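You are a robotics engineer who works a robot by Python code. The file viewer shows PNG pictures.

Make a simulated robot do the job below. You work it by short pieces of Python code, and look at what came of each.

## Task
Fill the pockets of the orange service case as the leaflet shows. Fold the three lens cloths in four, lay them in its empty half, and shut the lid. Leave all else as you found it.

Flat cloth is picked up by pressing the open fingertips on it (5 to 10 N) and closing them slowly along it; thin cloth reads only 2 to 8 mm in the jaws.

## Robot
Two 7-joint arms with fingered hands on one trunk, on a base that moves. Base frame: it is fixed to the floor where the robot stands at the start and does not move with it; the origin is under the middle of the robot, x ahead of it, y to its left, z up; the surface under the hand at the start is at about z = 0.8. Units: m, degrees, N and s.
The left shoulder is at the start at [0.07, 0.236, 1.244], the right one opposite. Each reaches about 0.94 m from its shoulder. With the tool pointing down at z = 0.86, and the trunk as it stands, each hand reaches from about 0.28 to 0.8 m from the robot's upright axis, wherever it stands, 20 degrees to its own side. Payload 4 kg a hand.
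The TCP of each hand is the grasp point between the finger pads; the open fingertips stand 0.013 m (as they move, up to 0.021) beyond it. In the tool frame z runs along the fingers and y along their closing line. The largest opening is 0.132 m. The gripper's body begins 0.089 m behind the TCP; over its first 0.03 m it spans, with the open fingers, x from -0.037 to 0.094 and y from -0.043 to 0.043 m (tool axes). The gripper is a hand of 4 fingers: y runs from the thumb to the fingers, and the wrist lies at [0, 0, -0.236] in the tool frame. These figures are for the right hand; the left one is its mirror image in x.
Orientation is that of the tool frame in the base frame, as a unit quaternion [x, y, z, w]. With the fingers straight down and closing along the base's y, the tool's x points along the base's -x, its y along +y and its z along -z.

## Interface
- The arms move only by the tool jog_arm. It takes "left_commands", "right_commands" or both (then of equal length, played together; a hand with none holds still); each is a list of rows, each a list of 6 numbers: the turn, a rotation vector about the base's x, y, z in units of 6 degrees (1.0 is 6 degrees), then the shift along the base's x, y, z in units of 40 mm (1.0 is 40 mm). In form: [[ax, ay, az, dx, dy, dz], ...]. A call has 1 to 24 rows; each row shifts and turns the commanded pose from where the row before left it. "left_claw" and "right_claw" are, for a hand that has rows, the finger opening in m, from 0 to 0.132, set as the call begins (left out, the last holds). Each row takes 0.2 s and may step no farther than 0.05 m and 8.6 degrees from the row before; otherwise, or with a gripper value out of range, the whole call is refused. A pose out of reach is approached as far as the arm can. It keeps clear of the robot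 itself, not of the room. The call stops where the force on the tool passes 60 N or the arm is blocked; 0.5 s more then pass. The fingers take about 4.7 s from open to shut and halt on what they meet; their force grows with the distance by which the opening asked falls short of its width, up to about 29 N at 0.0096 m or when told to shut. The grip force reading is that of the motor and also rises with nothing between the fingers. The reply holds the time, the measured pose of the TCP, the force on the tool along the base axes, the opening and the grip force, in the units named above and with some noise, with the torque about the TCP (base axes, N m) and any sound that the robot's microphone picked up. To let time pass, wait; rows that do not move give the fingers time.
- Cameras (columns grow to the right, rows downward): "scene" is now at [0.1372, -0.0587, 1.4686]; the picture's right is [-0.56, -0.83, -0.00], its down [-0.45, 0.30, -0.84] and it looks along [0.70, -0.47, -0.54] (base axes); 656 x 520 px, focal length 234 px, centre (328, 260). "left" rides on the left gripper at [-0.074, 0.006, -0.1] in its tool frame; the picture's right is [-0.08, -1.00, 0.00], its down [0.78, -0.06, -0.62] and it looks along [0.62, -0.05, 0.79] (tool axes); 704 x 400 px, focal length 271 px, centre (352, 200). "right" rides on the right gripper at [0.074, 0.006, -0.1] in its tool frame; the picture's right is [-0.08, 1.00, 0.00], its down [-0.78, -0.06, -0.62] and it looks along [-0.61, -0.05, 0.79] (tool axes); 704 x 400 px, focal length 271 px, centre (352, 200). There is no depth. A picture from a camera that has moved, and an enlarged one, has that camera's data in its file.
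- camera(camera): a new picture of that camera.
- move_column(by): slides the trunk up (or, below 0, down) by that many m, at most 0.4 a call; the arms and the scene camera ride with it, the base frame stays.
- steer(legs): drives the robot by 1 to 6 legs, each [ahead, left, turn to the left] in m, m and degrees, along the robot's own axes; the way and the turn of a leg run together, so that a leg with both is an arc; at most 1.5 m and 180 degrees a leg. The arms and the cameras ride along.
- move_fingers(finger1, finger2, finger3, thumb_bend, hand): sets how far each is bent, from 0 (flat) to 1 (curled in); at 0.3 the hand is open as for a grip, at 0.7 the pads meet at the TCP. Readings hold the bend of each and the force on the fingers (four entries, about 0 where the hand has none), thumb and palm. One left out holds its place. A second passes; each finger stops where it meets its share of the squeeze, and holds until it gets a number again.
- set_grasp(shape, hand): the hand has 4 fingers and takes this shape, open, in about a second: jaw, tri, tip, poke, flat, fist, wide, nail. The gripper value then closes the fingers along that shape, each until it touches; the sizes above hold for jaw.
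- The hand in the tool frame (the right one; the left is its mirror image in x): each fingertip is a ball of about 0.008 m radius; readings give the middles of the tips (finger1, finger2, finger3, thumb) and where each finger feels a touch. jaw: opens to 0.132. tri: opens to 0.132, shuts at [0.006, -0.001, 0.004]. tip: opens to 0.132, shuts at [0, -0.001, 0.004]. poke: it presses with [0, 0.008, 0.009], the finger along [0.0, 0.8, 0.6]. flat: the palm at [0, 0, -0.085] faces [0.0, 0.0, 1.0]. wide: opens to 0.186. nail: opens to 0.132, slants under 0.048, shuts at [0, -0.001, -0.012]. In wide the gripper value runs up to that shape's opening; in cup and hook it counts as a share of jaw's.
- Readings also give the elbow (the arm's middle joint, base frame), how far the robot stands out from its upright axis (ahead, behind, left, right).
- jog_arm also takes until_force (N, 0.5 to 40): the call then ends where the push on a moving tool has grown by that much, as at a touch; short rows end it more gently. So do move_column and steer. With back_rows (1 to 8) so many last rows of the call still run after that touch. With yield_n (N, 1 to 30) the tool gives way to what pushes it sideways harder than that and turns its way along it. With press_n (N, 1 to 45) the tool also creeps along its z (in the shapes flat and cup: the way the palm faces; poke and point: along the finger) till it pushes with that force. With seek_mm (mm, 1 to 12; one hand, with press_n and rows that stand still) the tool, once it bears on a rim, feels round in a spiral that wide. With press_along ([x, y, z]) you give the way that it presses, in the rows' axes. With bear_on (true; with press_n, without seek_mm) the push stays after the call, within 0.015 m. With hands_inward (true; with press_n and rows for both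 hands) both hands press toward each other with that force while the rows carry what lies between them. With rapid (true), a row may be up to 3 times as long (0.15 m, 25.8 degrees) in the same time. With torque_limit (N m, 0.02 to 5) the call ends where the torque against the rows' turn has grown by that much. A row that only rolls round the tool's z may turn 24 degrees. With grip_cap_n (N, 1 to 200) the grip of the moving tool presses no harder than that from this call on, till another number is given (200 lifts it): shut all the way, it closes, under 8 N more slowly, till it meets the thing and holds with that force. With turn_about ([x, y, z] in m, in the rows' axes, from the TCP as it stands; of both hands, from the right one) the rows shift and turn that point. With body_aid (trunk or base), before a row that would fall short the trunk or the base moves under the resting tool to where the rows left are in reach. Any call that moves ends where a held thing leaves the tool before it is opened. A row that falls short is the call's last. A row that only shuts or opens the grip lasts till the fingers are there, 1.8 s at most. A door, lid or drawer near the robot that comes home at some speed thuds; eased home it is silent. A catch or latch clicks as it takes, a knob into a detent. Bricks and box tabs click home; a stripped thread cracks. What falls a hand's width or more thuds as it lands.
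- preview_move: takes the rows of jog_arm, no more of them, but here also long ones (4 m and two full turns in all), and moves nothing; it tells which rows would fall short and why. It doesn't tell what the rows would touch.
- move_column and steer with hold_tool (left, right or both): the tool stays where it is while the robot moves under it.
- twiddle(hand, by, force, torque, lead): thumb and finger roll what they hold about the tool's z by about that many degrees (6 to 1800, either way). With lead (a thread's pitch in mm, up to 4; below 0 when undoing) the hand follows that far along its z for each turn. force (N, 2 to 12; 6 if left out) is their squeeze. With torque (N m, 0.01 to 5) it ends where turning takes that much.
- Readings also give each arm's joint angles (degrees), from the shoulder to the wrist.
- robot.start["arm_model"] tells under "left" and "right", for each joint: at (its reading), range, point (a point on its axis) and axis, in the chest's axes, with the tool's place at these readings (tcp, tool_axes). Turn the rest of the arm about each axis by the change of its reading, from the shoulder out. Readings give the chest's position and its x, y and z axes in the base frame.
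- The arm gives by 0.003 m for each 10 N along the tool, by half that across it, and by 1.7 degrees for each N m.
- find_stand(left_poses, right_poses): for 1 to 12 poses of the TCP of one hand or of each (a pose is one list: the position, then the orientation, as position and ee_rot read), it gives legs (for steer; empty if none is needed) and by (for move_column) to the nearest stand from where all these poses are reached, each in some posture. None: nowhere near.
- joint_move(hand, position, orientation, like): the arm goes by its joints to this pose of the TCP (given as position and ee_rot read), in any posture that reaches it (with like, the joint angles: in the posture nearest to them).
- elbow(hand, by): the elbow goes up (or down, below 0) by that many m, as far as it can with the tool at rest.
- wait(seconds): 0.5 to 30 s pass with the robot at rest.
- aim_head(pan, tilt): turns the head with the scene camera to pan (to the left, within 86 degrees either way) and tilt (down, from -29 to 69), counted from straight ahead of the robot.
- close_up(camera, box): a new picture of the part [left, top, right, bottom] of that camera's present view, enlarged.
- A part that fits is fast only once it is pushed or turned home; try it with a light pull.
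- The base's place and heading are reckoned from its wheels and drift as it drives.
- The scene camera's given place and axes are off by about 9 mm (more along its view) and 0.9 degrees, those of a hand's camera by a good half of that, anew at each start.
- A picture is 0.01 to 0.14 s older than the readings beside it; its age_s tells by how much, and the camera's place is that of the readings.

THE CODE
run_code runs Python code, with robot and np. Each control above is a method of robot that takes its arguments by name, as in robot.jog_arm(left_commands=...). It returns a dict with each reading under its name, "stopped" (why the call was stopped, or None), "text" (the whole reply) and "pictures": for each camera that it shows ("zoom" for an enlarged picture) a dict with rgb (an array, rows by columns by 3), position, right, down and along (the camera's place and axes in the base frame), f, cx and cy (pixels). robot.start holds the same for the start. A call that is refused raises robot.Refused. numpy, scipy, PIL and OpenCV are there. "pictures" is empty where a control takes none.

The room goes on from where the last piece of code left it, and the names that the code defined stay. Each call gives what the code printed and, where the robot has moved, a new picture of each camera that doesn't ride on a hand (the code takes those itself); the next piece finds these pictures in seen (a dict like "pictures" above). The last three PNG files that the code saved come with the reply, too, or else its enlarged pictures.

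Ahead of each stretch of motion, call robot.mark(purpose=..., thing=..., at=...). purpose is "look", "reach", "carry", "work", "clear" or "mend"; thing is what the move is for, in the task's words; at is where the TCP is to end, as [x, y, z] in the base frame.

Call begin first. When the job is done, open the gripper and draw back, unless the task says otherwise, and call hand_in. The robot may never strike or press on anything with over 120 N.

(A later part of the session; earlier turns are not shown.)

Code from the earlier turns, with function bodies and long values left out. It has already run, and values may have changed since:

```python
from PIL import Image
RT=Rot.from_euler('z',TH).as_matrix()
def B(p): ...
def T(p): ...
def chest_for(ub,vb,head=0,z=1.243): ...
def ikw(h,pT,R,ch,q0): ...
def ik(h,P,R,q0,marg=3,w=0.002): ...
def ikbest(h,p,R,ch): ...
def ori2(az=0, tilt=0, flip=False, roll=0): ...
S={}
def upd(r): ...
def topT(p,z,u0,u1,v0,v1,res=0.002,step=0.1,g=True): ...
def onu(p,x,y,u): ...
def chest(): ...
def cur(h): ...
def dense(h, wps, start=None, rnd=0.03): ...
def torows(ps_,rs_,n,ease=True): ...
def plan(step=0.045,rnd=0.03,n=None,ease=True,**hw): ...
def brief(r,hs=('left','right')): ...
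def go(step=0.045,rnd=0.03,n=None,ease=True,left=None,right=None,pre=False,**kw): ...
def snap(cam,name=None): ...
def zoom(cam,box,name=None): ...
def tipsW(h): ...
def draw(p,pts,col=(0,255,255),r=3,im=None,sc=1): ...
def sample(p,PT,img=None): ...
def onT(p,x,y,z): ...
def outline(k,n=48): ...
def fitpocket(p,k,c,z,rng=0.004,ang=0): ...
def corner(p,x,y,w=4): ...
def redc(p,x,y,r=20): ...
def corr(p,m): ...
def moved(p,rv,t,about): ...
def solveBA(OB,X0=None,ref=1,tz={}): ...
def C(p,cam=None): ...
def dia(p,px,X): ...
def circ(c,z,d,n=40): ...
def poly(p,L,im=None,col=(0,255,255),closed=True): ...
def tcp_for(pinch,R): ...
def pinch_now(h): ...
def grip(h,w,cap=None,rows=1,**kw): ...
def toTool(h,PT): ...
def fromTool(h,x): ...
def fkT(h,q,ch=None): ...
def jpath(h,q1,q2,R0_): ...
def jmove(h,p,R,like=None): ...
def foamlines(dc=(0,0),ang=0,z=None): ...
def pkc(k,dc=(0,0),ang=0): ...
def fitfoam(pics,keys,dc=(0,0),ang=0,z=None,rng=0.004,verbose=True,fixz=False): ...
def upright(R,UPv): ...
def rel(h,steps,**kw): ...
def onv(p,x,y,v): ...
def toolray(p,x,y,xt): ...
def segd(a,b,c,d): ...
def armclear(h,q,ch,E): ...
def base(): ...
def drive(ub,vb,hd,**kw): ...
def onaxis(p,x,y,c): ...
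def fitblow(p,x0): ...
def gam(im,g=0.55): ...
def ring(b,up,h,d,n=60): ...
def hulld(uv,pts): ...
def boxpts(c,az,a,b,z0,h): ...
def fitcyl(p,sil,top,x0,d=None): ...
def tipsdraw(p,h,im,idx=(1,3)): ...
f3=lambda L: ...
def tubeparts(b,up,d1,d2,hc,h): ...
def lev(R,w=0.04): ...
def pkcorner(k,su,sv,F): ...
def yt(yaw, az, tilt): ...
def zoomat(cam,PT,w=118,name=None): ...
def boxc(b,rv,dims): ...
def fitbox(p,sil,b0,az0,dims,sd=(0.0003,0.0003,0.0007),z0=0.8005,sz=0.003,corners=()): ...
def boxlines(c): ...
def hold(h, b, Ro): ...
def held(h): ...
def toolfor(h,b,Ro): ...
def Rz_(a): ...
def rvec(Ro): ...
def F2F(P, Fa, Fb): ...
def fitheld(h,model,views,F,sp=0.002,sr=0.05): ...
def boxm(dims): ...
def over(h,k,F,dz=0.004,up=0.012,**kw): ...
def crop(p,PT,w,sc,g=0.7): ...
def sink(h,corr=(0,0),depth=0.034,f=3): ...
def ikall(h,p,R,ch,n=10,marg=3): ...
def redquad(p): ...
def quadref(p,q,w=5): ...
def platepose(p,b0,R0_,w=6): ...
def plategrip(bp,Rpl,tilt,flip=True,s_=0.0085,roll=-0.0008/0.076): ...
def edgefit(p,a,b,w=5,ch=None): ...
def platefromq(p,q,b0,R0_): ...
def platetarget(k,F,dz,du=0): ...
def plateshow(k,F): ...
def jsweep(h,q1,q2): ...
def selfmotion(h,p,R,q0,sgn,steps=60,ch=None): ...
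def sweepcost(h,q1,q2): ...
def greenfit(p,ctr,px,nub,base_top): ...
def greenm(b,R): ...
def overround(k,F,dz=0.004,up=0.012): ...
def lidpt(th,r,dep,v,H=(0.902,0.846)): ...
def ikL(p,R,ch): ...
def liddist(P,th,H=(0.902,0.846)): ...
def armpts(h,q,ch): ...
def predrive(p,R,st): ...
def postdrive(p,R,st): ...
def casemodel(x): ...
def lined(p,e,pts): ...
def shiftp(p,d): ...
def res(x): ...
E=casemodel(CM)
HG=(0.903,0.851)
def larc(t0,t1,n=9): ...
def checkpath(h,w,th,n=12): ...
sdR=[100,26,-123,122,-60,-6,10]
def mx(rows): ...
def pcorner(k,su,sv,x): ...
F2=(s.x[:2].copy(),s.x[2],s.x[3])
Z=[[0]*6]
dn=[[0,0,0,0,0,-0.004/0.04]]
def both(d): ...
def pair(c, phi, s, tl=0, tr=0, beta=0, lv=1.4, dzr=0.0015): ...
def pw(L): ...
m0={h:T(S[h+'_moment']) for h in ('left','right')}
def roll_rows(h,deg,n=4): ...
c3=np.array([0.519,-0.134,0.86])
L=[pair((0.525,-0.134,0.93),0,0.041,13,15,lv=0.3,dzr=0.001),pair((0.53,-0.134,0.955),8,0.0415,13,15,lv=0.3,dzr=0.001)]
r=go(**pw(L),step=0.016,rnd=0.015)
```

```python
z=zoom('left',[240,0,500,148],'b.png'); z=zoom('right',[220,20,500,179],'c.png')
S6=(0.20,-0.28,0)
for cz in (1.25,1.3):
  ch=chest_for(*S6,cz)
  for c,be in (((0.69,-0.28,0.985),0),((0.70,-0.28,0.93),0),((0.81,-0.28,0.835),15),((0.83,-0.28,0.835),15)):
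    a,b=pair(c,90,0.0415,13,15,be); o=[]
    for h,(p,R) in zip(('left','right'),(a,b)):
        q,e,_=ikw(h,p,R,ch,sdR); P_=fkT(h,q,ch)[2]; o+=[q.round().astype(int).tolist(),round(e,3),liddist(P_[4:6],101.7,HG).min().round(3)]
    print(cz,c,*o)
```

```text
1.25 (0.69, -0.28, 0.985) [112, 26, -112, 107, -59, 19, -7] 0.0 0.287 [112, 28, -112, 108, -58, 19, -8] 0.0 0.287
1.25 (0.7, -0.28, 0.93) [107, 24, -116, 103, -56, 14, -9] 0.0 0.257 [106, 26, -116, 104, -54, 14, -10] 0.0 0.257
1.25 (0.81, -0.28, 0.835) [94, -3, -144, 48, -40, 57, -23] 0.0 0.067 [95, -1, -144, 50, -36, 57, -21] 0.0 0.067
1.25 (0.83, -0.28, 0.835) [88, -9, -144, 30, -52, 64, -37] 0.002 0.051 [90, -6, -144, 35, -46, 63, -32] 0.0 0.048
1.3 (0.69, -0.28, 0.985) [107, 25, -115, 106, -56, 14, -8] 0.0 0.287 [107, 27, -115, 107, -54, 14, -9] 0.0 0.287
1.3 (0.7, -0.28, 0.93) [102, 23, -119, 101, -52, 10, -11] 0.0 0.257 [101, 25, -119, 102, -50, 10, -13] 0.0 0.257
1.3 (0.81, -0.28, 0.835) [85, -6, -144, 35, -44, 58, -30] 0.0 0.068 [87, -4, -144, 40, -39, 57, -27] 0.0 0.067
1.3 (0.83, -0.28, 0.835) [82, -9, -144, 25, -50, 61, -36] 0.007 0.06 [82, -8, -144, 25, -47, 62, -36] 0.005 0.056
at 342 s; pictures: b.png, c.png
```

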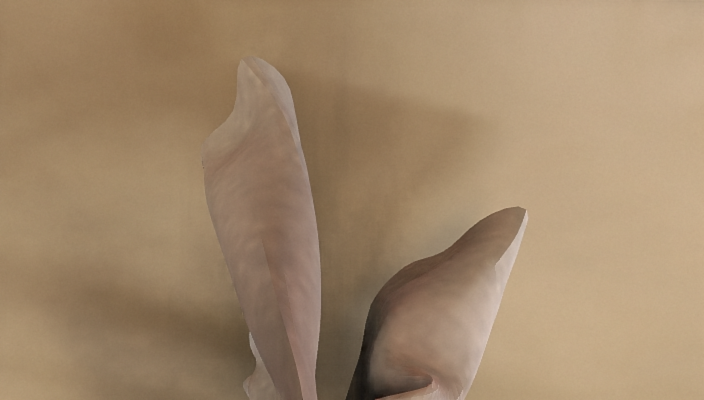

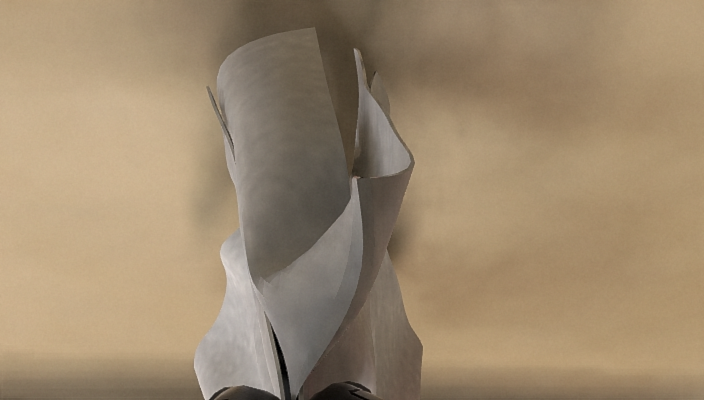

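```python
print(pkc('blow',*F2[:2]),pkc('g1',*F2[:2]),pkc('g2',*F2[:2]))
S6=(0.20,-0.29,0)
L=[pair((0.53-0.04*t,-0.134-0.006*t,0.955+0.003*t),8+82*t,0.0415,13-4*t,15+4*t,lv=0.3,dzr=0.001) for t in np.linspace(0,1,7)[1:]]
go(**pw(L),step=0.03,rnd=0.0,pre=True)
```

```text
[ 0.8539 -0.1007] [ 0.7543 -0.12  ] [ 0.7027 -0.1196]
15 rows; every row is in reach
left fingertips at the last pose, as now bent (base frame): [[0.359, -0.212, 0.952], [0.421, -0.259, 0.952], [0.344, -0.254, 0.959], [0.438, -0.265, 0.953]]
right fingertips at the last pose, as now bent (base frame): [[0.315, -0.33, 0.949], [0.396, -0.335, 0.953], [0.331, -0.29, 0.964], [0.413, -0.342, 0.955]]
at 342 s; pictures: scene
```

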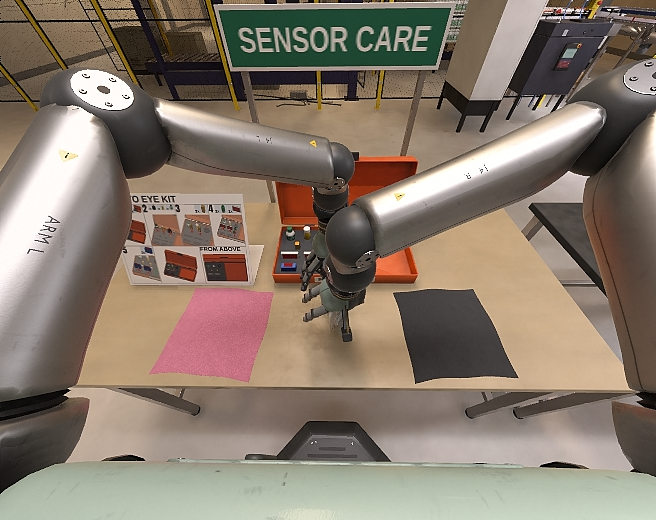

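```python
robot.mark(purpose='carry',thing='white lens cloth',at=list(map(float,B((0.805,-0.26,0.83)))))
r=go(**pw(L),step=0.03,rnd=0.0)
if not r['stopped']: r=drive(*S6)
pl=C(snap('left','b.png')); pr=C(snap('right','c.png')); zs=zoomat('scene',[0.68,-0.29,0.86],170,'a.png')
```

```text
left T [ 0.4899 -0.0988  0.9583] z [-0.01 -0.16 -0.99] w 0.0 grip 5.6 F [ 0.5 -0.9  0.5] q [106.2, 24.9, -105.1, 119.6, -66.7, 8.4, 5.2]
right T [ 0.4902 -0.181   0.9595] z [-0.01  0.33 -0.94] w 0.0 grip 5.6 F [ 0.1  1.8 -0.7] q [112.1, 35.7, -115.8, 125.2, -50.1, 8.5, -1.1]
["left joints allow a turn about the tool's z of: [180.0, -170.0]", "right joints allow a turn about the tool's z of: [170.0, -180.0]"]
leg [ 0.132 -0.161  0.2  ] -> [ 0.199 -0.289  0.1  ]
left T [ 0.6228 -0.2592  0.9581] z [-0.01 -0.16 -0.99] w 0.0 grip 5.2 F [ 0.4 -0.8  0.3] q [106.2, 24.9, -105.1, 119.6, -66.7, 8.4, 5.1]
right T [ 0.6225 -0.3418  0.9589] z [-0.01  0.33 -0.94] w 0.0 grip 5.1 F [-0.2  1.8 -0.4] q [112.1, 35.7, -115.8, 125.4, -50.1, 8.3, -1.0]
at 349 s; pictures: scene, b.png, c.png, a.png
```

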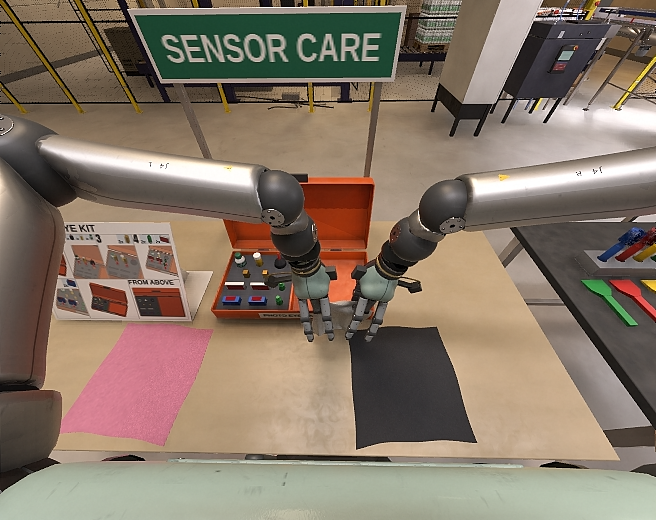

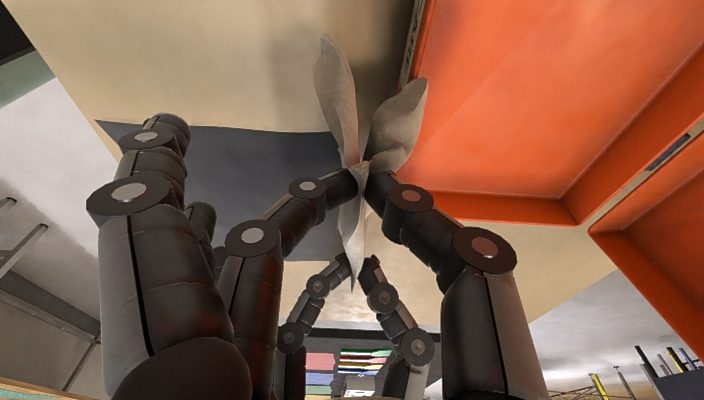

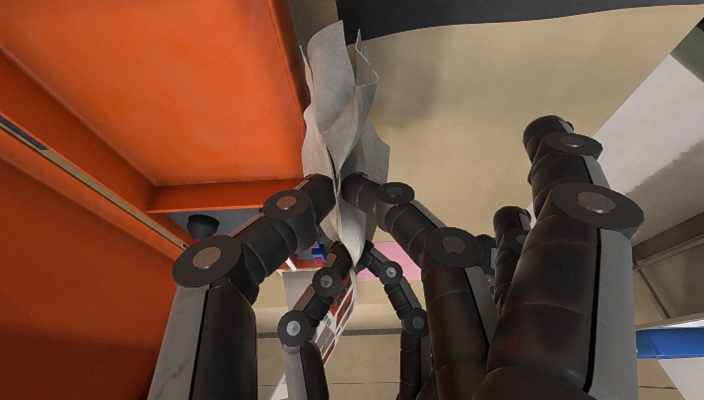

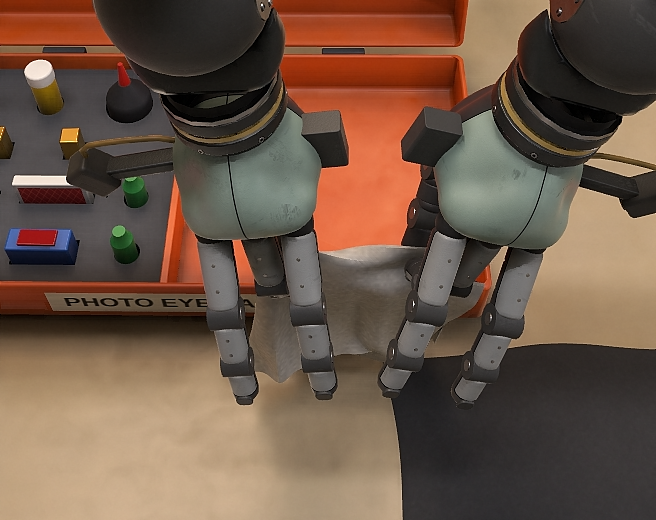

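```python
print('cloth',onu(zs,256,372,0.615),onu(zs,487,290,0.63),onu(zs,275,383,0.615))
print('rim scene: divider',onT(zs,169,283,0.849),'FR',onT(zs,491,283,0.849),'BR',onT(zs,464,56,0.849))
print('left cam: BR corner',onT(pl,578,222,0.849),'front rim',onT(pl,424,20,0.849))
print('right cam: divider back',onT(pr,146,212,0.849),'front',onT(pr,268,10,0.849))
EL=[np.array([B(a),B(b)]) for a,b in E.values()]
Image.fromarray(poly(pl,EL,closed=False)).save('b.png'); Image.fromarray(poly(pr,EL,closed=False)).save('c.png')
```

```text
cloth [ 0.615  -0.2347  0.8072] [ 0.63   -0.395   0.9109] [ 0.615  -0.2482  0.7868]
rim scene: divider [ 0.6661 -0.1686  0.849 ] FR [ 0.6685 -0.4108  0.849 ] BR [ 0.8991 -0.4123  0.849 ]
left cam: BR corner [ 0.8874 -0.3945  0.849 ] front rim [ 0.6598 -0.2119  0.849 ]
right cam: divider back [ 0.8941 -0.1622  0.849 ] front [ 0.6666 -0.376   0.849 ]
at 349 s; pictures: b.png, c.png
```

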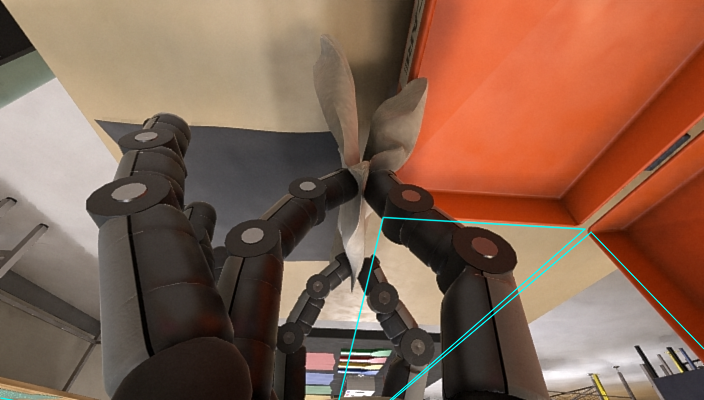

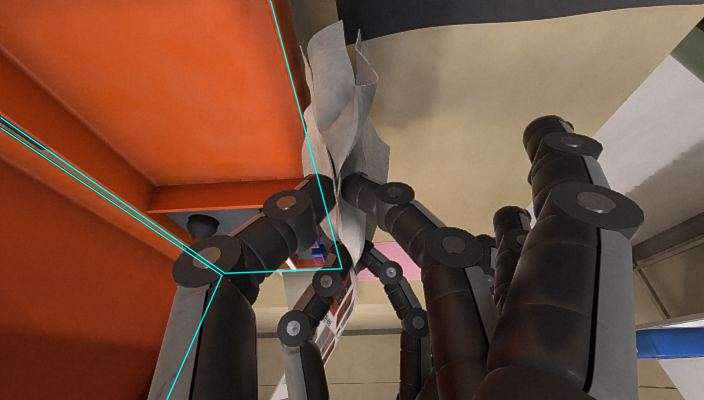

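```python
def laypath(vc,s,zend,uend=0.81,tl=9,tr=19):
    return [pair(c,90,s,tl,tr,be,lv=0.3,dzr=0.001) for c,be in (((0.66,vc-0.003,0.945),0),((0.715,vc,0.915),3),((uend-0.035,vc,max(0.862,zend+0.022)),8),((uend,vc,zend),10))]
L=laypath(-0.279,0.041,0.831)
go(**pw(L),step=0.014,rnd=0.015,pre=True)
r=go(**pw(L),step=0.014,rnd=0.015)
pl=C(snap('left','b.png')); pr=C(snap('right','c.png')); zs=zoomat('scene',[0.76,-0.28,0.83],130,'a.png')
```

```text
19 rows; every row is in reach
left fingertips at the last pose, as now bent (base frame): [[0.614, -0.45, 0.838], [0.673, -0.499, 0.826], [0.598, -0.493, 0.845], [0.69, -0.505, 0.824]]
right fingertips at the last pose, as now bent (base frame): [[0.569, -0.574, 0.835], [0.649, -0.574, 0.827], [0.584, -0.533, 0.85], [0.665, -0.58, 0.826]]
left T [ 0.8108 -0.2375  0.8303] z [-0.18 -0.15 -0.97] w 0.0 grip 5.4 F [ 0.2 -1.5  0.4] q [91.2, 4.2, -121.8, 53.3, -63.0, 32.4, -36.9]
right T [ 0.8102 -0.3187  0.8319] z [-0.17  0.32 -0.93] w 0.0 grip 5.6 F [-0.   1.6 -0.5] q [93.4, 8.6, -126.7, 60.7, -46.0, 38.1, -29.1]
["left joints allow a turn about the tool's z of: [150.0, -230.0]", "right joints allow a turn about the tool's z of: [230.0, -160.0]"]
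at 353 s; pictures: scene, b.png, c.png, a.png
```

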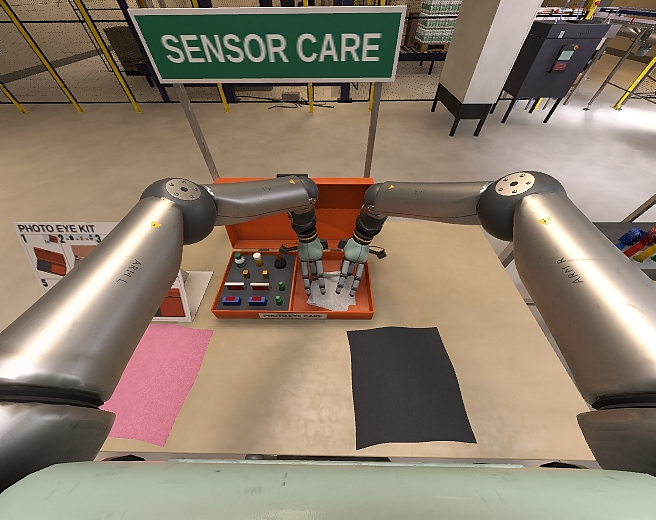

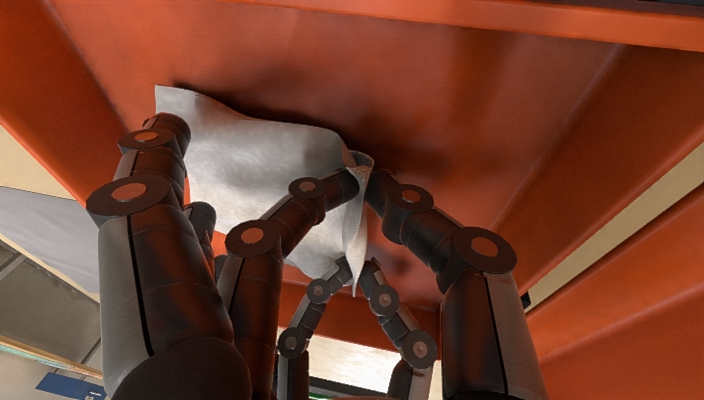

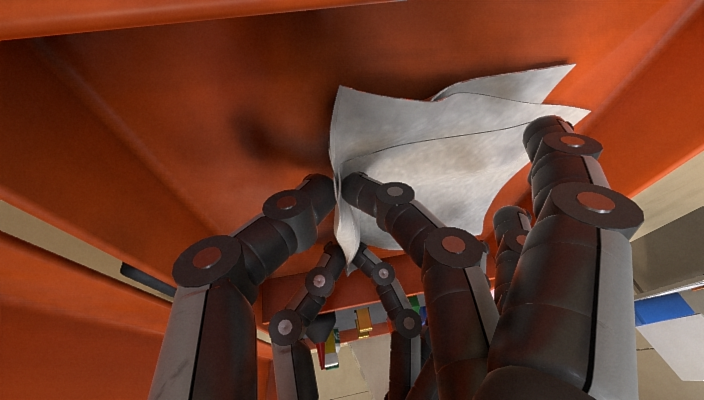

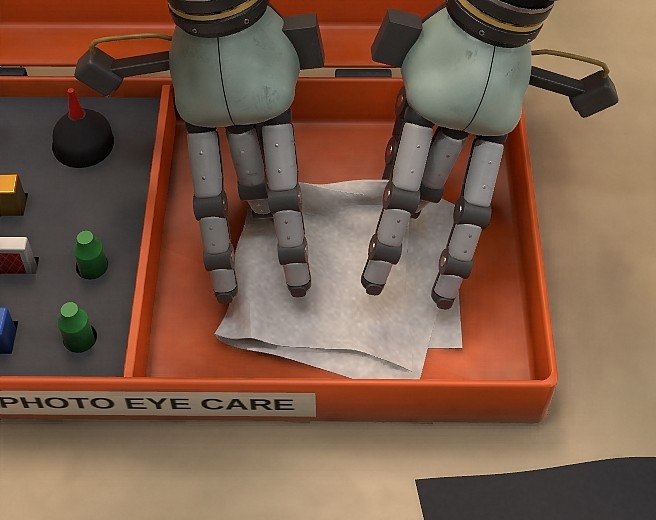

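```python
robot.mark(purpose='clear',thing='white lens cloth',at=list(map(float,B((0.63,-0.175,0.91)))))
r=upd(robot.jog_arm(left_commands=Z*5,right_commands=Z*5,left_claw=0.03,right_claw=0.03))
zs=zoomat('scene',[0.76,-0.28,0.83],130,'a.png')
r=go(**pw([pair((0.815,-0.279,0.875),90,0.043,9,17,9),pair((0.79,-0.282,0.915),90,0.055,6,11,5)]),step=0.02,rnd=0.012)
pl=C(snap('left','b.png')); pr=C(snap('right','c.png'))
```

```text
left T [ 0.7898 -0.2262  0.915 ] z [-0.12 -0.11 -0.99] w 0.0296 grip 0.0 F [-0.  -0.2  0.1] q [102.1, 12.3, -117.1, 73.4, -66.9, 26.8, -28.1]
right T [ 0.7901 -0.337   0.9164] z [-0.11  0.19 -0.98] w 0.031 grip 0.1 F [-0.   0.6 -0.6] q [106.3, 12.4, -124.7, 77.3, -54.2, 31.9, -20.9]
["left joints allow a turn about the tool's z of: [160.0, -210.0]", "right joints allow a turn about the tool's z of: [210.0, -160.0]"]
at 357 s; pictures: scene, a.png, b.png, c.png
```

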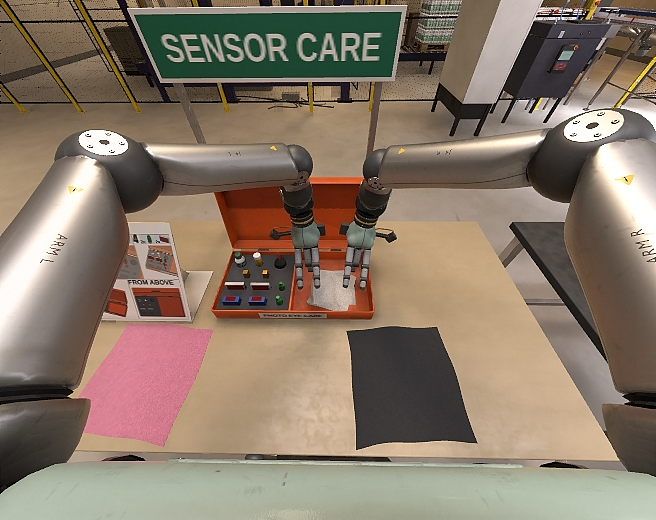

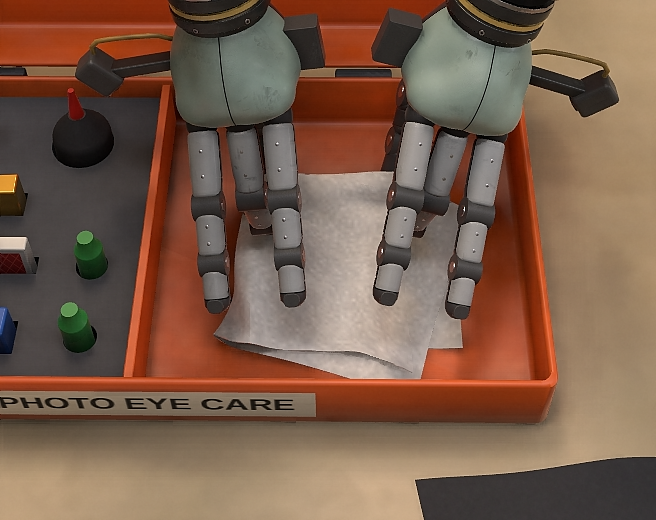

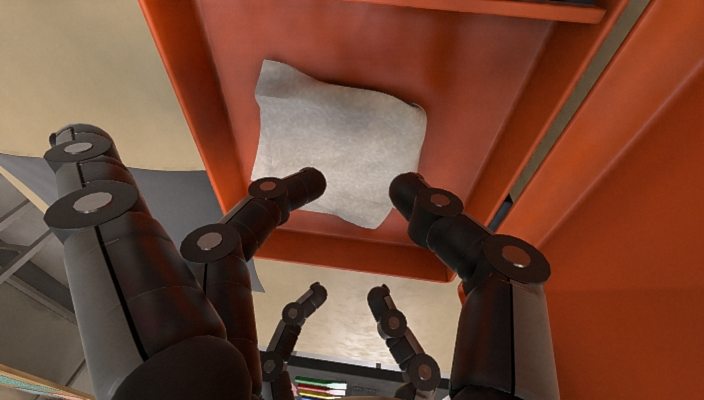

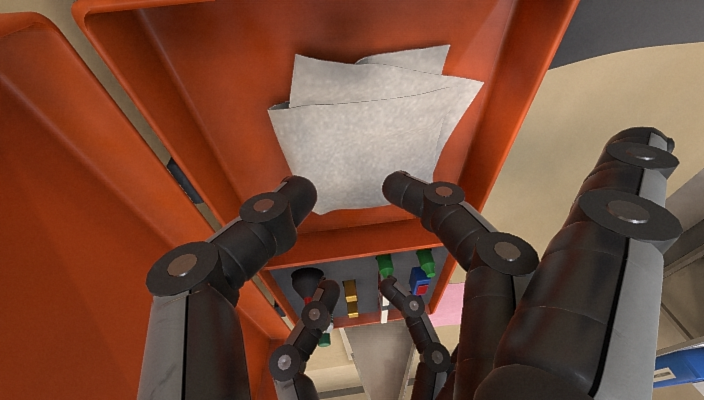

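```python
a=topT(pl,0.811,0.65,0.91,-0.42,-0.14,0.0005,0.05); b=topT(pr,0.811,0.65,0.91,-0.42,-0.14,0.0005,0.05); Image.fromarray(np.hstack([a,b])).save('a.png')
zs=zoomat('scene',[0.5,-0.47,0.80],200); Image.fromarray(topT(zs,0.802,0.32,0.68,-0.65,-0.29,0.0006,0.05)).save('b.png')
z=zoom('right',[250,30,510,178],'c.png')
```

```text
at 357 s; pictures: a.png, b.png, c.png
```

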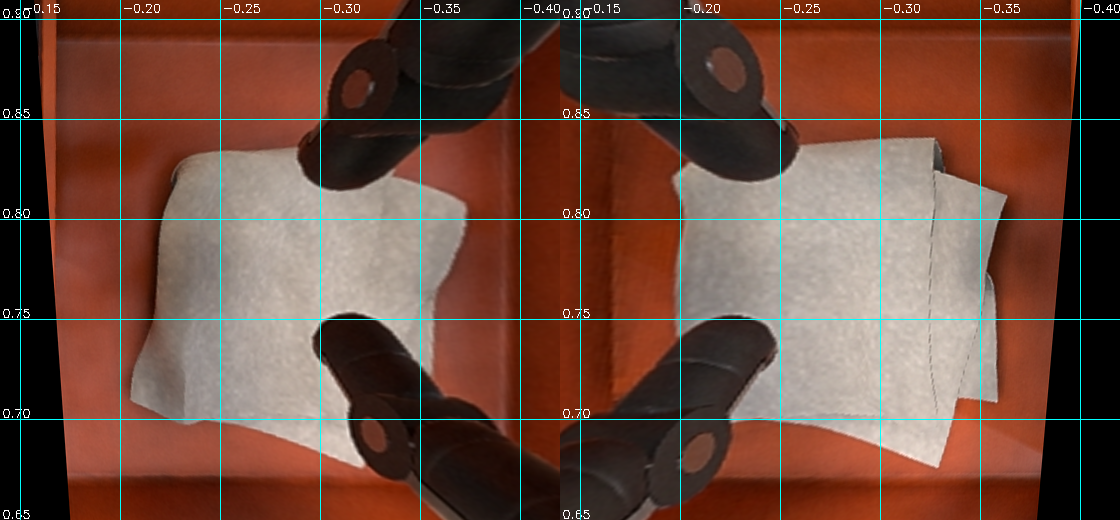

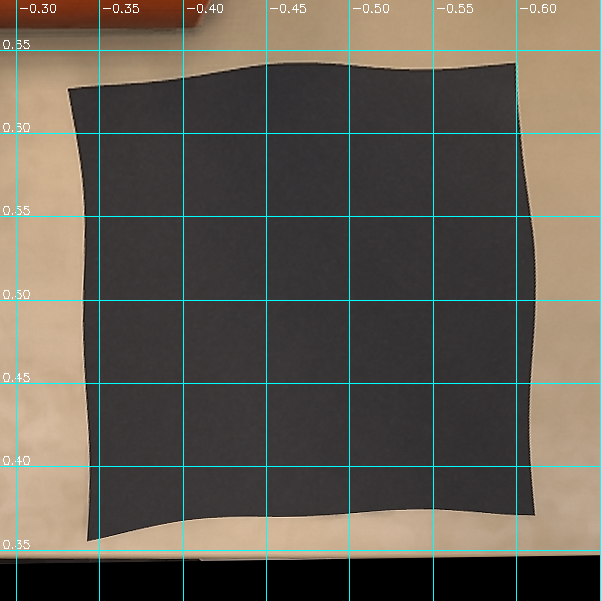

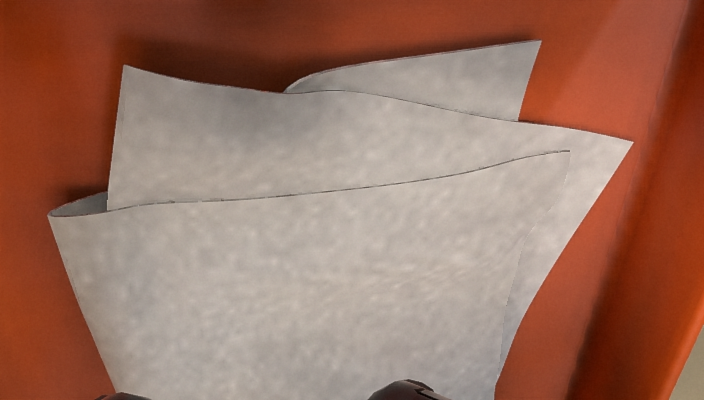

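```python
S7=(0.07,-0.47,0)
u,v,hd=base(); off=np.array([u-S7[0],v-S7[1],0])
L=[pair((0.74,-0.286,0.92),90,0.075,3,5,2),pair(np.array([0.50,-0.475,0.905])+off,92,0.115,0,0,0,lv=0.4)]
robot.mark(purpose='reach',thing='black lens cloth',at=list(map(float,B((0.496,-0.36,0.822)))))
r=go(**pw(L),step=0.035,rnd=0.02,left_claw=0.046,right_claw=0.046)
r=drive(*S7)
pl=C(snap('left','b.png')); pr=C(snap('right','c.png'))
a=topT(pl,0.801,0.32,0.68,-0.65,-0.29,0.0006,0.05); b=topT(pr,0.802,0.32,0.68,-0.65,-0.29,0.0006,0.05); Image.fromarray(gam(np.hstack([a,b]),0.8)).save('a.png')
```

```text
left T [ 0.6245 -0.1795  0.9058] z [-0.    0.01 -1.  ] w 0.0458 grip 0.1 F [ 0.1 -0.3  0.4] q [104.8, 27.7, -113.4, 120.5, -69.6, 3.2, 2.6]
right T [ 0.6318 -0.4094  0.9067] z [-0.01 -0.   -1.  ] w 0.0458 grip 0.1 F [ 0.2  0.5 -0.2] q [113.2, 25.3, -124.3, 120.3, -59.5, 7.3, -1.6]
["left joints allow a turn about the tool's z of: [180.0, -170.0]", "right joints allow a turn about the tool's z of: [180.0, -170.0]"]
leg [-0.129 -0.181 -0.2  ] -> [ 0.068 -0.471 -0.3  ]
left T [ 0.4951 -0.3625  0.9058] z [-0.    0.01 -1.  ] w 0.0458 grip 0.0 F [ 0.1 -0.1  0.4] q [104.8, 27.8, -113.4, 120.5, -69.6, 3.2, 2.5]
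right T [ 0.5018 -0.5929  0.9065] z [-0.01 -0.   -1.  ] w 0.0458 grip 0.2 F [-0.1  0.6  0.1] q [113.2, 25.2, -124.3, 120.2, -59.5, 7.3, -1.7]
at 361 s; pictures: scene, b.png, c.png, a.png
```

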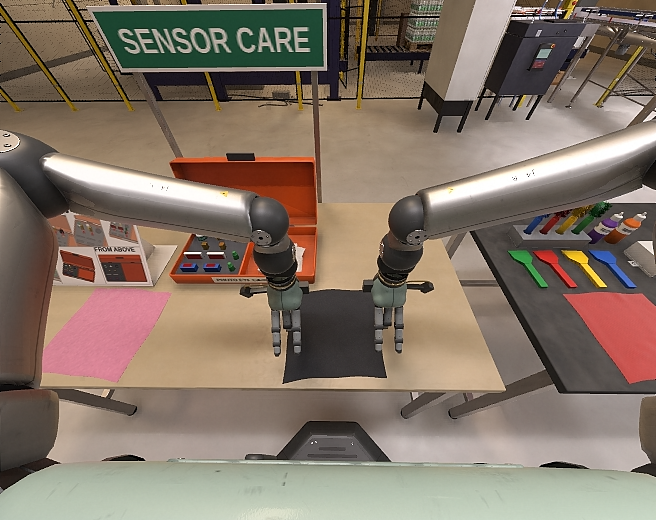

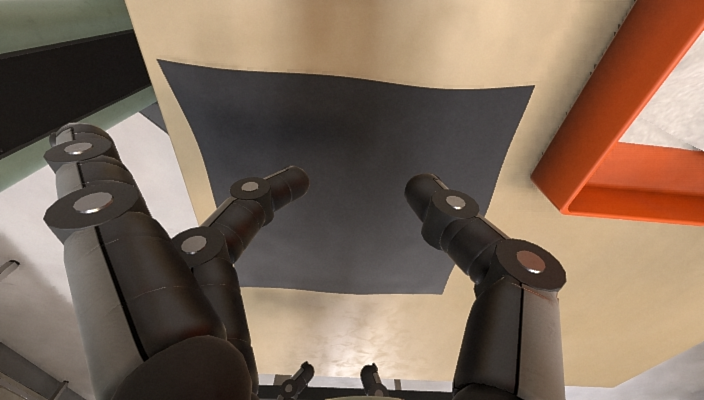

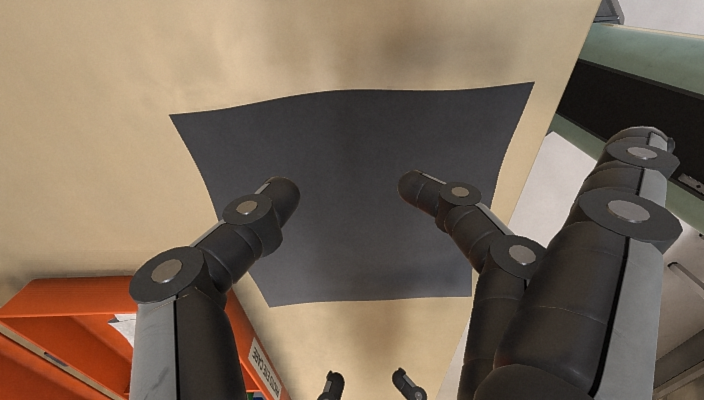

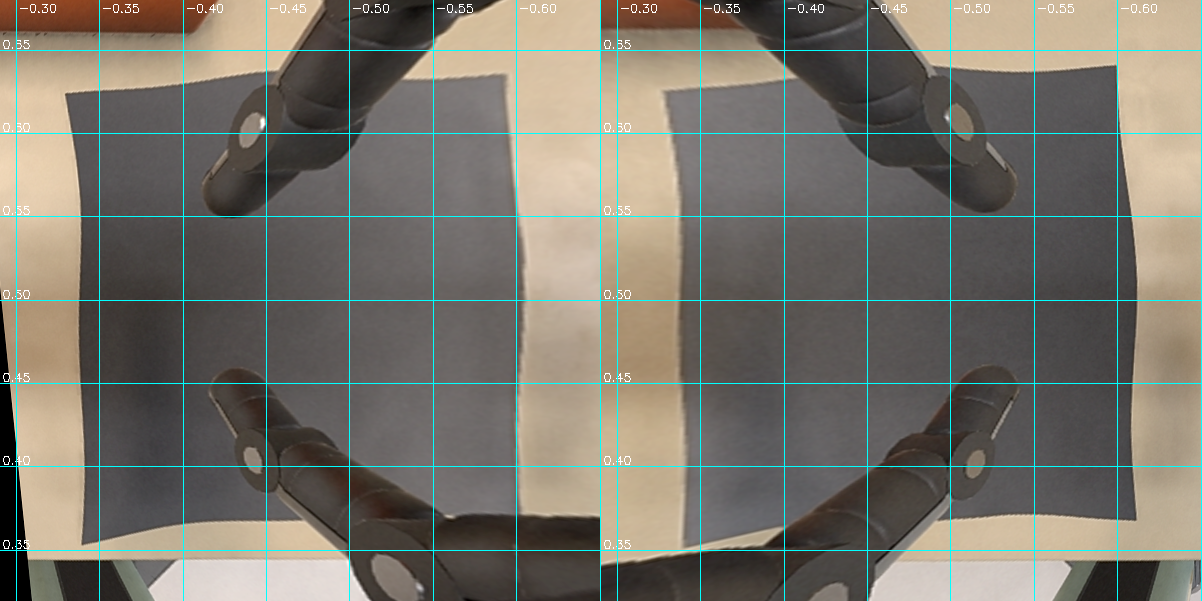

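```python
def setdown(a,b,f=7,up=0.03,step=0.022):
    global m0
    r=go(left=[(a[0]+[0,0,up],a[1]),a],right=[(b[0]+[0,0,up],b[1]),b],step=step,rnd=0.015)
    m0={h:T(S[h+'_moment']) for h in ('left','right')}
    r=upd(robot.jog_arm(left_commands=dn+Z*4,right_commands=dn+Z*4,press_n=f,press_along=[0,0,-1],grip_cap_n=12)); brief(r); share()
def share():
    o={}
    for h in ('left','right'):
        mx_=(T(S[h+'_moment'])-m0[h])@T(cur(h)[1][:,0]); F=S[h+'_contact_force'][2]; w=(S[h+'_width']+0.018)/2
        o[h]=0.5-0.5*mx_/(F*w); print(h,'finger share',round(o[h],2),S[h+'_finger forces'],(tipsW(h)@RT).round(4)[[1,3]].tolist())
    return o
a,b=pair((0.4975,-0.4745,0.822),92.7,0.1156,0,0,0,lv=0.4)
print(a[0],b[0]); setdown(a,b)
pl=C(snap('left','b.png')); pr=C(snap('right','c.png'))
```

```text
[ 0.4921 -0.359   0.822 ] [ 0.5029 -0.59    0.8235]
left T [ 0.4918 -0.3592  0.8222] z [-0.01 -0.01 -1.  ] w 0.0458 grip 0.1 F [ 0.1 -0.2  0.1] q [94.8, 26.6, -118.3, 115.0, -64.1, -6.5, -1.4]
right T [ 0.5031 -0.5897  0.8236] z [-0.01 -0.   -1.  ] w 0.0458 grip 0.1 F [-0.1  0.7 -0.1] q [100.8, 23.4, -125.8, 113.7, -57.5, -2.6, -6.7]
["left joints allow a turn about the tool's z of: [180.0, -180.0]", "right joints allow a turn about the tool's z of: [180.0, -170.0]"]
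left T [ 0.4919 -0.3591  0.8122] z [-0.01 -0.01 -1.  ] w 0.0467 grip 0.1 F [-0.1  0.6  6.9] q [93.5, 26.3, -118.8, 113.8, -63.4, -7.5, -2.3]
right T [ 0.5028 -0.5888  0.8129] z [-0.01 -0.   -1.  ] w 0.047 grip 0.1 F [-1.1 -0.8  9.2] q [99.3, 22.9, -126.2, 112.3, -56.8, -3.4, -7.5]
["left joints allow a turn about the tool's z of: [180.0, -180.0]", "right joints allow a turn about the tool's z of: [180.0, -170.0]"]
left finger share 0.57 [0.1, 0.1, 0.0, 0.1, 0.0, 0.0] [[0.4615, -0.3601, 0.808], [0.5246, -0.3573, 0.8083]]
right finger share 0.83 [0.1, 0.0, 0.1, 0.1, 1.9, 0.0] [[0.4722, -0.591, 0.8082], [0.5342, -0.5869, 0.81]]
at 364 s; pictures: scene, b.png, c.png
```

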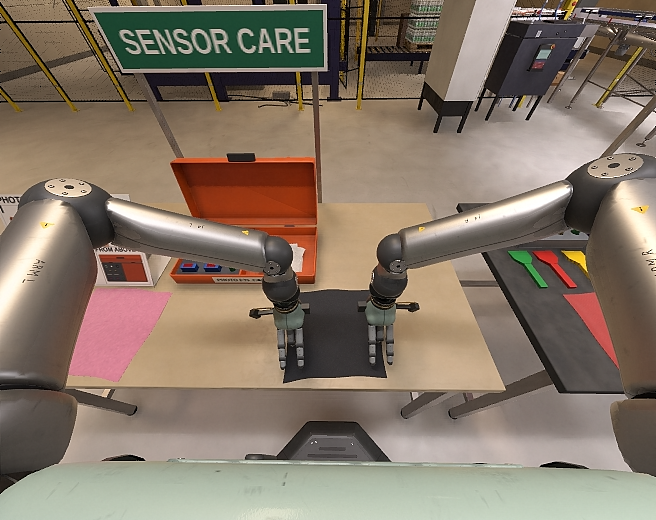

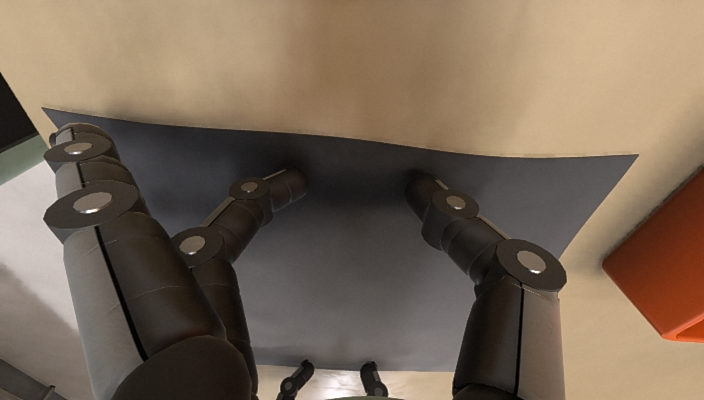

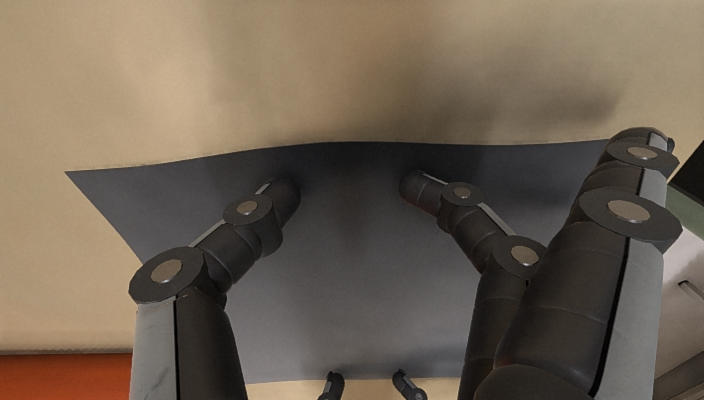

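```python
def closeon(rl=0,rr=0,f=7,n=10,cap=12):
    r=upd(robot.jog_arm(left_commands=roll_rows('left',rl,n),right_commands=roll_rows('right',rr,n),left_claw=0.0,right_claw=0.0,press_n=f,press_along=[0,0,-1],grip_cap_n=cap)); brief(r)
    for h in ('left','right'): print(S[h+'_finger forces'],S[h+'_fingertips'])
robot.mark(purpose='work',thing='black lens cloth',at=list(map(float,B((0.41,-0.36,0.958)))))
closeon(0,-0.4)
pl=C(snap('left')); pr=C(snap('right'))
for cam,box,nm in (('left',[60,80,660,400],'b.png'),('right',[60,80,660,400],'c.png')):
    z=zoom(cam,box); Image.fromarray(gam(z['rgb'],0.6)).save(nm)
for p,nm in ((pl,'L'),(pr,'R')): pass
a_=topT(pl,0.801,0.32,0.68,-0.65,-0.29,0.0006,0.05); b_=topT(pr,0.802,0.32,0.68,-0.65,-0.29,0.0006,0.05); Image.fromarray(gam(np.hstack([a_,b_]),0.8)).save('a.png')
```

```text
left T [ 0.4924 -0.3596  0.8123] z [-0.   -0.01 -1.  ] w 0.0014 grip 11.4 F [ 0.1 -1.5  5.4] q [93.6, 26.4, -118.7, 113.9, -63.4, -7.4, -2.3]
right T [ 0.5047 -0.5886  0.8139] z [-0.01  0.   -1.  ] w 0.0003 grip 0.0 F [1.6 1.3 8.5] q [99.4, 23.1, -126.2, 112.4, -56.7, -3.5, -7.7]
["left joints allow a turn about the tool's z of: [180.0, -180.0]", "right joints allow a turn about the tool's z of: [180.0, -170.0]"]
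[0.1, 0.0, 0.1, 0.0, 2.6, 0.0] [[-0.0233, 0.1018, -0.0121], [0.0007, 0.0097, 0.0051], [0.0227, 0.1028, -0.0125], [0.0001, -0.0098, 0.004]]
[0.0, 0.0, 0.0, 0.0, 6.4, 0.0] [[0.0231, 0.1033, -0.0126], [-0.0003, 0.0089, 0.0052], [-0.0235, 0.1029, -0.0121], [-0.0004, -0.01, 0.0043]]
at 367 s; pictures: scene, b.png, c.png, a.png
```

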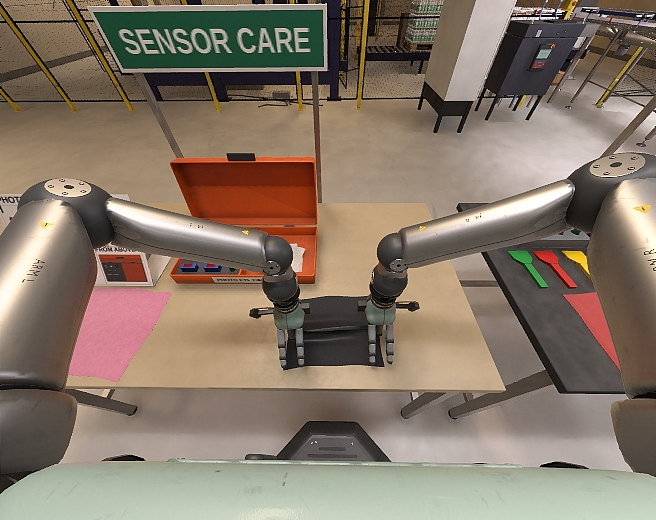

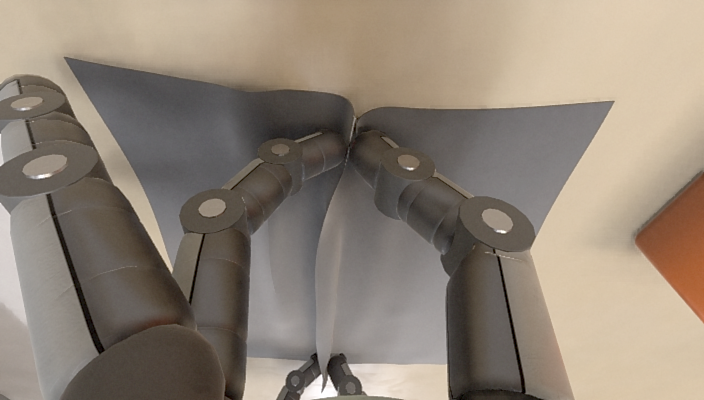

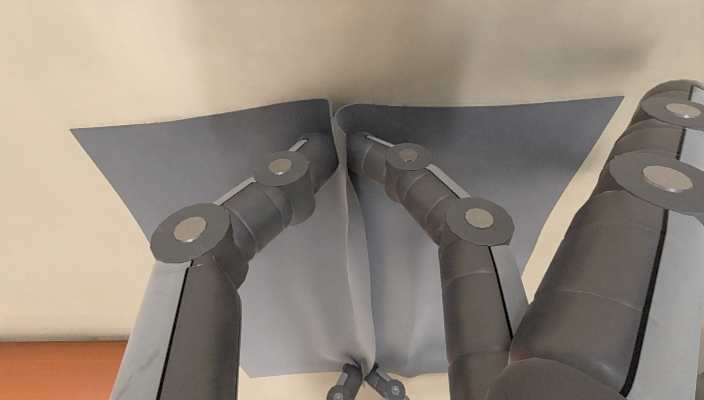

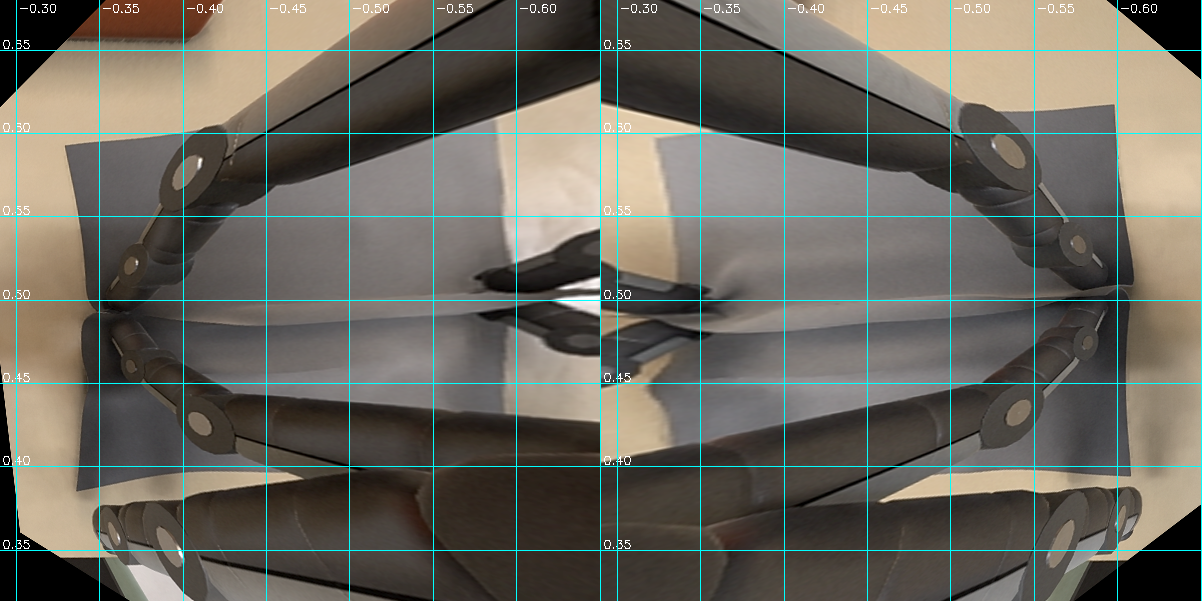

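```python
print(S['right_bend'],S['left_bend'])
r=upd(robot.jog_arm(right_commands=Z*3,right_claw=0.0,grip_cap_n=12)); brief(r); print(S['right_fingertips'],S['right_bend'])
z=zoom('right',[260,110,460,224]); Image.fromarray(gam(z['rgb'],0.6)).save('c.png')
```

```text
[0.0, 0.7, 0.01, 0.7] [0.01, 0.69, 0.01, 0.7]
left T [ 0.4929 -0.3597  0.812 ] z [-0.   -0.01 -1.  ] w 0.0014 grip 12.0 F [ 0.7 -1.6  6.4] q [93.6, 26.3, -118.7, 113.9, -63.3, -7.5, -2.3]
right T [ 0.5044 -0.5883  0.8142] z [-0.01  0.   -1.  ] w 0.0 grip 11.6 F [2.  1.8 8.6] q [99.5, 23.1, -126.1, 112.5, -56.7, -3.4, -7.7]
["right joints allow a turn about the tool's z of: [180.0, -170.0]"]
[[0.0234, 0.0878, -0.0011], [0.0, 0.0076, 0.0058], [-0.0232, 0.0891, -0.0014], [0.0006, -0.008, 0.0046]] [0.15, 0.7, 0.15, 0.7]
at 368 s; pictures: scene, c.png
```

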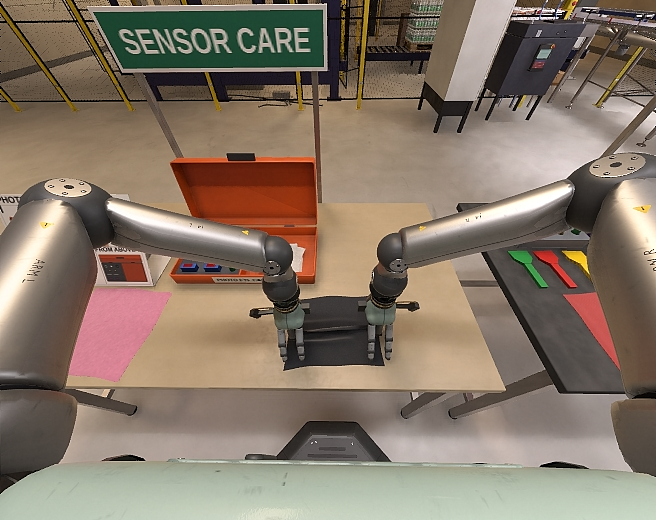

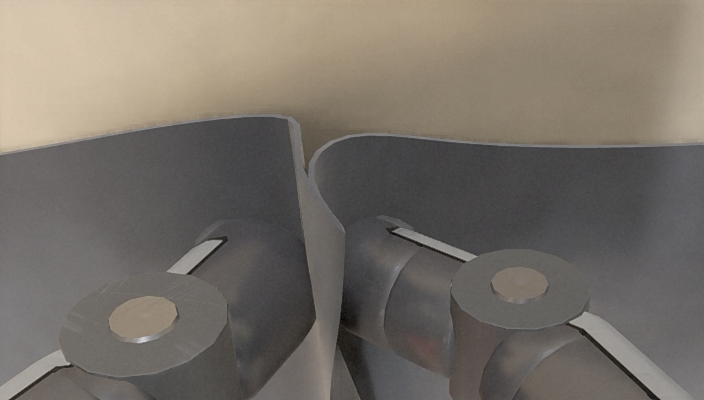

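```python
L=[pair((0.497,-0.474,0.845),92.7,0.1155,lv=0.4),pair((0.46,-0.474,0.915),91,0.117,lv=0.4),pair((0.42,-0.474,0.958),90,0.118,lv=0.4)]
go(**pw(L),step=0.016,rnd=0.02,pre=True)
r=go(**pw(L),step=0.016,rnd=0.02)
pl=C(snap('left','b.png')); pr=C(snap('right','c.png')); zs=zoomat('scene',[0.43,-0.47,0.87],150); Image.fromarray(gam(zs['rgb'],0.6)).save('a.png')
```

```text
13 rows; every row is in reach
left fingertips at the last pose, as now bent (base frame): [[0.206, -0.428, 0.953], [0.264, -0.474, 0.951], [0.19, -0.472, 0.953], [0.281, -0.48, 0.952]]
right fingertips at the last pose, as now bent (base frame): [[0.1, -0.692, 0.957], [0.183, -0.698, 0.949], [0.115, -0.648, 0.957], [0.198, -0.704, 0.951]]
left T [ 0.4193 -0.3556  0.9558] z [-0. -0. -1.] w 0.0012 grip 11.7 F [ 0.3 -3.5  0.3] q [113.2, 30.1, -110.4, 137.7, -69.8, 7.5, 15.6]
right T [ 0.4183 -0.593   0.9556] z [-0.01 -0.   -1.  ] w 0.0 grip 12.4 F [ 0.3  3.9 -0.6] q [116.6, 29.5, -114.4, 137.7, -66.1, 8.5, 15.1]
["left joints allow a turn about the tool's z of: [190.0, -150.0]", "right joints allow a turn about the tool's z of: [160.0, -190.0]"]
at 371 s; pictures: scene, b.png, c.png, a.png
```

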